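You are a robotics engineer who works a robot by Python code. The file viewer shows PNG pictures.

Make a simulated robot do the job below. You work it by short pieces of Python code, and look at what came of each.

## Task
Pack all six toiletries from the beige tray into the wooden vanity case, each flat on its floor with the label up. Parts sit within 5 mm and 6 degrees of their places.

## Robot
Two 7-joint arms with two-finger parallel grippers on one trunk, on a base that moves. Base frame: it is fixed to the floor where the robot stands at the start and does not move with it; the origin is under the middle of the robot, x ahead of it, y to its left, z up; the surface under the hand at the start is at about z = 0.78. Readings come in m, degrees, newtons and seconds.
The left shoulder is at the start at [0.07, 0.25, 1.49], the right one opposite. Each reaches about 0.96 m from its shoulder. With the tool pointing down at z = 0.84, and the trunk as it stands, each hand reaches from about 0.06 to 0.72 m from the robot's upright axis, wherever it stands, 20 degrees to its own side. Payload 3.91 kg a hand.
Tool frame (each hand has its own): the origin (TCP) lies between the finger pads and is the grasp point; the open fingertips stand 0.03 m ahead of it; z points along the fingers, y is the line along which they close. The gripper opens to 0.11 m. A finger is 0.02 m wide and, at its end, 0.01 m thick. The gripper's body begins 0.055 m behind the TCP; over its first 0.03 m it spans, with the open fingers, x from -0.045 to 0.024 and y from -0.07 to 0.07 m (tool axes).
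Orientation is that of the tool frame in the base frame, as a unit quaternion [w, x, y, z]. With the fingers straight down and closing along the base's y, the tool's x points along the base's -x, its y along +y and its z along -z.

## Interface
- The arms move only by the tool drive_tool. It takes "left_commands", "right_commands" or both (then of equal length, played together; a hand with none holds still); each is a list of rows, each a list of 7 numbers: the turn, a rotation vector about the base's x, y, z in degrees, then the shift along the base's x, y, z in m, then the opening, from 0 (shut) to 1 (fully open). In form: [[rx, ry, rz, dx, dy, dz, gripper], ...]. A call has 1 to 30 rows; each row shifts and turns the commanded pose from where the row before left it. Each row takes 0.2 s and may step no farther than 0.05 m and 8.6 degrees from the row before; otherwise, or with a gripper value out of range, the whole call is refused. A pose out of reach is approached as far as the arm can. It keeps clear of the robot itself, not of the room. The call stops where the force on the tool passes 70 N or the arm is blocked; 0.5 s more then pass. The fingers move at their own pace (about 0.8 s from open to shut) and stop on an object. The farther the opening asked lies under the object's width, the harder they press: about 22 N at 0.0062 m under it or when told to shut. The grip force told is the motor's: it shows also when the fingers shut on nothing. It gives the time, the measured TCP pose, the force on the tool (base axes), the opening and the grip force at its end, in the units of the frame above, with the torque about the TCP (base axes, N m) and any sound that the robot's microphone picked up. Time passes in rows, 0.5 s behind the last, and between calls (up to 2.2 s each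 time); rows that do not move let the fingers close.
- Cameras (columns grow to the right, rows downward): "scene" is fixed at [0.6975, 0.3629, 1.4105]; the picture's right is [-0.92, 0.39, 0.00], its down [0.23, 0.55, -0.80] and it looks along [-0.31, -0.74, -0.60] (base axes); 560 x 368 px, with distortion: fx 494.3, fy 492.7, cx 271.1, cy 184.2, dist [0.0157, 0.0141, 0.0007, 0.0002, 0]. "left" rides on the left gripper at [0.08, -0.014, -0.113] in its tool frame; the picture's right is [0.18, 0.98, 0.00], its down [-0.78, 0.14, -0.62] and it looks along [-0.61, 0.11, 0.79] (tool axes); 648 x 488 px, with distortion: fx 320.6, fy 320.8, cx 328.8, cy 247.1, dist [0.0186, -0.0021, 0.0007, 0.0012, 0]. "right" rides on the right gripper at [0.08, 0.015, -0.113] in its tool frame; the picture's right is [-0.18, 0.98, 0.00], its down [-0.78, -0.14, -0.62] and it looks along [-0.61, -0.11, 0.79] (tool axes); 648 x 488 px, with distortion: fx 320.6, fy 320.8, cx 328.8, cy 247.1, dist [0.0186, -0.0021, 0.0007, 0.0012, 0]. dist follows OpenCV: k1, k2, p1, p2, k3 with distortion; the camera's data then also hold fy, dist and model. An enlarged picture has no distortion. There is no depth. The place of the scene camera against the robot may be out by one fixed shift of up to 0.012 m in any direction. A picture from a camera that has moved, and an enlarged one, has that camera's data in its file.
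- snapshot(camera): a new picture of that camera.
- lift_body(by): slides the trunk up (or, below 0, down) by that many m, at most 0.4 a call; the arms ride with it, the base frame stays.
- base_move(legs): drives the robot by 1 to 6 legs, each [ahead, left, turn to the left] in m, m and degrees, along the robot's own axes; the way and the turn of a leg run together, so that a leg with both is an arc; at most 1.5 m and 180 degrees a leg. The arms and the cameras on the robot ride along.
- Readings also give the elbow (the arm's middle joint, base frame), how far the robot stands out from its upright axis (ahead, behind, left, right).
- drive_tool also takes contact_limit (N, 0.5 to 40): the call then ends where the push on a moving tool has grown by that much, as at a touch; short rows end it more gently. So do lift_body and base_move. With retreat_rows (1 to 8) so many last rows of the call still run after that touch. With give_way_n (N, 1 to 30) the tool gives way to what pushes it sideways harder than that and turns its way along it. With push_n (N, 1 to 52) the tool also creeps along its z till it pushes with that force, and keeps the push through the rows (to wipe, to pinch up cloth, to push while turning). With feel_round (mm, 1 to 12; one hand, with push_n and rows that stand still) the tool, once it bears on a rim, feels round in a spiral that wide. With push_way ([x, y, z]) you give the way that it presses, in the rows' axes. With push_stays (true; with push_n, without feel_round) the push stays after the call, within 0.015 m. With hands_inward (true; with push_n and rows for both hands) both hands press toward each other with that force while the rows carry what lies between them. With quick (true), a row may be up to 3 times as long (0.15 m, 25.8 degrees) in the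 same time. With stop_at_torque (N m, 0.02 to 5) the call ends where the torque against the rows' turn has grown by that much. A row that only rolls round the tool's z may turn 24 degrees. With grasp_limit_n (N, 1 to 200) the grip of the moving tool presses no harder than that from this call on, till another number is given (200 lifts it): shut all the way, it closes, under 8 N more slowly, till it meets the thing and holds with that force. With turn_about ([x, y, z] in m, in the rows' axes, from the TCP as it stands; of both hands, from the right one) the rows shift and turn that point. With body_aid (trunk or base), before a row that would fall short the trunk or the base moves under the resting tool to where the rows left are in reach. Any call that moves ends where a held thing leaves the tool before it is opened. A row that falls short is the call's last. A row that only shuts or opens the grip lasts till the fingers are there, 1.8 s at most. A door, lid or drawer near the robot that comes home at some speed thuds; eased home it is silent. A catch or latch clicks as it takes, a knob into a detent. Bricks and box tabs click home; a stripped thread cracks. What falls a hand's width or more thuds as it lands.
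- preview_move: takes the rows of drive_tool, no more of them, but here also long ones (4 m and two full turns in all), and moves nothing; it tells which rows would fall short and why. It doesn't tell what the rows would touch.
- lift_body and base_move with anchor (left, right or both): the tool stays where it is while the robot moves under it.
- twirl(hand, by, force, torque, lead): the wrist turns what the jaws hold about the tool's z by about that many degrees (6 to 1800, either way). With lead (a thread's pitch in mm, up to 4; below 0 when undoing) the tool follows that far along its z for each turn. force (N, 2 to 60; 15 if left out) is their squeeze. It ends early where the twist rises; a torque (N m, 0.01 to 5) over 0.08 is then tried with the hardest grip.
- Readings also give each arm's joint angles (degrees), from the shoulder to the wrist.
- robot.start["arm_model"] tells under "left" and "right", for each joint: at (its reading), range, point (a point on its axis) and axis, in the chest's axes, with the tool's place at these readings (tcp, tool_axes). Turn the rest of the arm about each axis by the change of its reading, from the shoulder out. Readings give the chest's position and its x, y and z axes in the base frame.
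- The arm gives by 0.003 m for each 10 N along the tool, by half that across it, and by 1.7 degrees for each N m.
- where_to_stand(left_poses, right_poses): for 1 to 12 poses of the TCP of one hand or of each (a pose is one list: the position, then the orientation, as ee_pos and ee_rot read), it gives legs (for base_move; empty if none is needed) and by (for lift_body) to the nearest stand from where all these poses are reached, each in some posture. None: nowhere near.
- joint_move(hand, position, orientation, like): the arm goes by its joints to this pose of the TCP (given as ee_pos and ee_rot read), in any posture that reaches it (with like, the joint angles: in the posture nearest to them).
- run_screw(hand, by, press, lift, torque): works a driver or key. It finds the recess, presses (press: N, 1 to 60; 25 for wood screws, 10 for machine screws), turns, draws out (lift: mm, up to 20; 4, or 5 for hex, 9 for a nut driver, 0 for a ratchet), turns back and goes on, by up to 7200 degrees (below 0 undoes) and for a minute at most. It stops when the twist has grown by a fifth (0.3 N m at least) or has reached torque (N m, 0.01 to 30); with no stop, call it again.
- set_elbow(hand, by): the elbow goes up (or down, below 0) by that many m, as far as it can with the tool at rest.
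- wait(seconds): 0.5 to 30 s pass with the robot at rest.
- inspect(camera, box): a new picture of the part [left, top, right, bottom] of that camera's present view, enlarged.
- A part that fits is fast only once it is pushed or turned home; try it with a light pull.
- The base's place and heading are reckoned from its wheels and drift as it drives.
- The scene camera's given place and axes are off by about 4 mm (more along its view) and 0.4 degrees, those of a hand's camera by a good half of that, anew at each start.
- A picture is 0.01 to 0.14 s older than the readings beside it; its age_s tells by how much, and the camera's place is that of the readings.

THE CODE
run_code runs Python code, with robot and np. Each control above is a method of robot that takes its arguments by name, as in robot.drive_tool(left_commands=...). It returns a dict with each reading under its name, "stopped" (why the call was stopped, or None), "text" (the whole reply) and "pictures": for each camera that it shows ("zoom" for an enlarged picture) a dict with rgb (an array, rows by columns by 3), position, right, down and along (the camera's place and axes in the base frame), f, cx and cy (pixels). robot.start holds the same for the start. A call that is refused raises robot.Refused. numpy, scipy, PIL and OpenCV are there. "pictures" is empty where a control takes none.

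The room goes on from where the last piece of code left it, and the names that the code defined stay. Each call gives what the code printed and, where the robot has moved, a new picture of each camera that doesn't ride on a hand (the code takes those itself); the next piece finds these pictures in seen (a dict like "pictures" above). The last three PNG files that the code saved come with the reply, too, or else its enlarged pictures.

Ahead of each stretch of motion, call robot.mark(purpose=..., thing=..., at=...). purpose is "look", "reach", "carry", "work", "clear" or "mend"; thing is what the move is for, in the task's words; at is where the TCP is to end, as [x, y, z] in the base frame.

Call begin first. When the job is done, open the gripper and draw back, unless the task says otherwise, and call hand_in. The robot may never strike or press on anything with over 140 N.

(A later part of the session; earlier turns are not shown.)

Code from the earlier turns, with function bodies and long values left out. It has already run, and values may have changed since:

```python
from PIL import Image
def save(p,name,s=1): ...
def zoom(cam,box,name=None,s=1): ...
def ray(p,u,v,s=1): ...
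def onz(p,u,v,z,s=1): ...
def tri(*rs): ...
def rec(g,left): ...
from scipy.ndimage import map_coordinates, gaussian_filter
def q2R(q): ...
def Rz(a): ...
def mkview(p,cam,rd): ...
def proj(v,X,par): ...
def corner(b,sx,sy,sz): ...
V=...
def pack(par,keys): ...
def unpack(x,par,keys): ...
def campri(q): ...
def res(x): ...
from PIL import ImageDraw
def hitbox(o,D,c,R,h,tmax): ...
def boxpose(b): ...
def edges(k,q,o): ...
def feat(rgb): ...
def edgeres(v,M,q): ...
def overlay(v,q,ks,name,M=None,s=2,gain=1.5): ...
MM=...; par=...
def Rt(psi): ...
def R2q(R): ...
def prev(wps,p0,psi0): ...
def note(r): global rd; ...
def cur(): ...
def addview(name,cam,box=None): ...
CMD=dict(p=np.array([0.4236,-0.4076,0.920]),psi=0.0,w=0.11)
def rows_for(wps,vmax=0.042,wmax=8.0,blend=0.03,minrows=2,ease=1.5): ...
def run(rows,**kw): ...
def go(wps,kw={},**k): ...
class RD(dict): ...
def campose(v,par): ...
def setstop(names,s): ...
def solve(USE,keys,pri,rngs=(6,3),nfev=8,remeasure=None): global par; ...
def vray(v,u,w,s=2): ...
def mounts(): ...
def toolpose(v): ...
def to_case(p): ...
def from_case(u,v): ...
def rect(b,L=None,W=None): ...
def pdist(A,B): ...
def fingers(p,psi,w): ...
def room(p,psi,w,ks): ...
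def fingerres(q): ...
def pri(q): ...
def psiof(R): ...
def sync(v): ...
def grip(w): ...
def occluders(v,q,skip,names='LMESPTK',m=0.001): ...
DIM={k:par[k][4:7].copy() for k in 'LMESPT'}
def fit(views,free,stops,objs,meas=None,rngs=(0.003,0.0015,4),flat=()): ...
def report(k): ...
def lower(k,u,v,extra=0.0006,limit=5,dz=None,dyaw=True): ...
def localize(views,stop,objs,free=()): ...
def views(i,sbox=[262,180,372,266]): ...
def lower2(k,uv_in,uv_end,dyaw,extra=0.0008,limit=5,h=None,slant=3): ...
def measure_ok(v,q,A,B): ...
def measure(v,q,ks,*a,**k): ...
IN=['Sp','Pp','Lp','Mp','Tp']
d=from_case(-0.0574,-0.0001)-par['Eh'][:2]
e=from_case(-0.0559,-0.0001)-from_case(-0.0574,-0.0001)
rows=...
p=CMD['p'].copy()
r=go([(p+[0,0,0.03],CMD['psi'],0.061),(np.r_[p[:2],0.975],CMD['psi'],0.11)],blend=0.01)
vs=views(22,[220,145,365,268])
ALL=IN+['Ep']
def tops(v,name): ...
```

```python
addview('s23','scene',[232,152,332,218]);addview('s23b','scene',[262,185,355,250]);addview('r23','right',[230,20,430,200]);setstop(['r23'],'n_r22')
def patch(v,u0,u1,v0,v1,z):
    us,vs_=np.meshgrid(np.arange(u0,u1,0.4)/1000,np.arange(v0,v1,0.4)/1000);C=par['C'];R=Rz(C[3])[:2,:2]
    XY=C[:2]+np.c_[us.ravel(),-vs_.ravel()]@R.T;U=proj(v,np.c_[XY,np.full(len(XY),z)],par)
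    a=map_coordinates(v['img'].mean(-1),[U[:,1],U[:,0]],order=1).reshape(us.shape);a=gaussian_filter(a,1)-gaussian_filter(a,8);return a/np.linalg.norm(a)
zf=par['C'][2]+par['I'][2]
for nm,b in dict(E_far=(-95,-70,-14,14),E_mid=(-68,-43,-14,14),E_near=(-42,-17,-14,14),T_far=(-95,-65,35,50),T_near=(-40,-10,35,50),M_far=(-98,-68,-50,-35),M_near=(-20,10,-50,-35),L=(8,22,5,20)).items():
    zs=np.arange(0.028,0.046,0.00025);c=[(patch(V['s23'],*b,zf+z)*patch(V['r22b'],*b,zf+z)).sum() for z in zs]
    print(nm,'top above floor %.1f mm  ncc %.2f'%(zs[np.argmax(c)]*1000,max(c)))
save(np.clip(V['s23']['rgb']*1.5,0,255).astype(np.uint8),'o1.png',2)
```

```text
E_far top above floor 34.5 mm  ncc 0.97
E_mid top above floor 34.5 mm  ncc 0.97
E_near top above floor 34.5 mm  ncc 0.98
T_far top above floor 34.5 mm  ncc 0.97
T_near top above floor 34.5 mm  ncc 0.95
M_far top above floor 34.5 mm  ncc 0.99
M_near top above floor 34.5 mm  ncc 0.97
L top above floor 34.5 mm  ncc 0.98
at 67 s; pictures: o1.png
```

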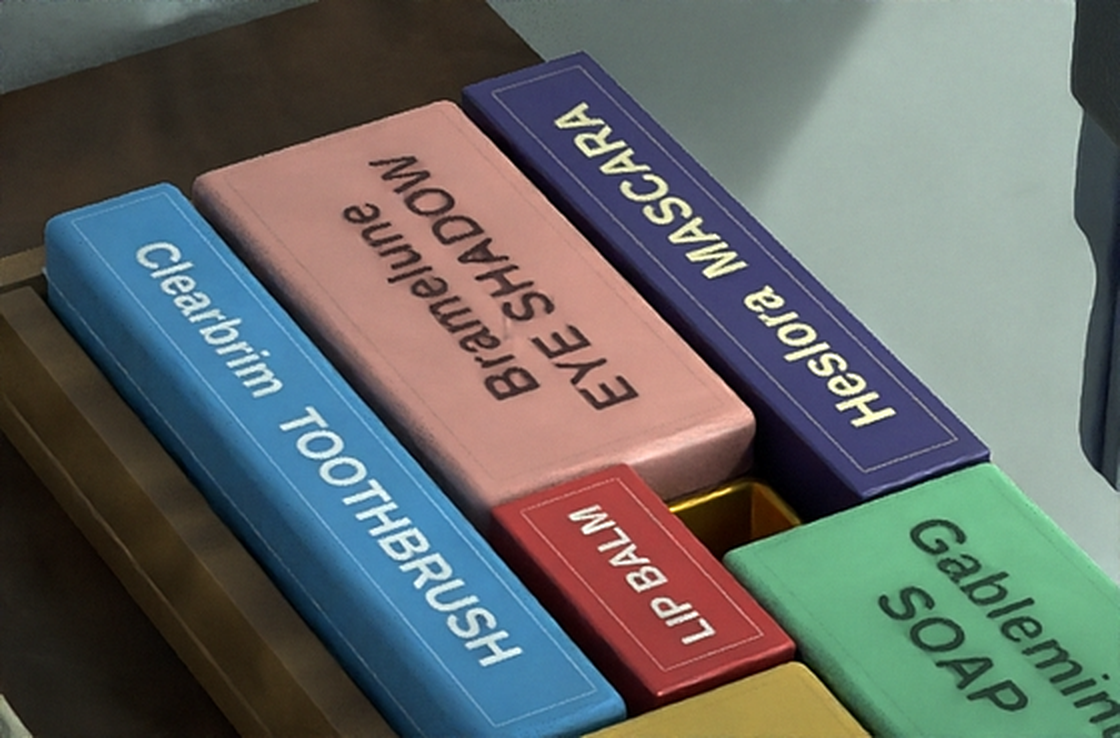

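Request:
hand_in()

```text
Handed in.
```

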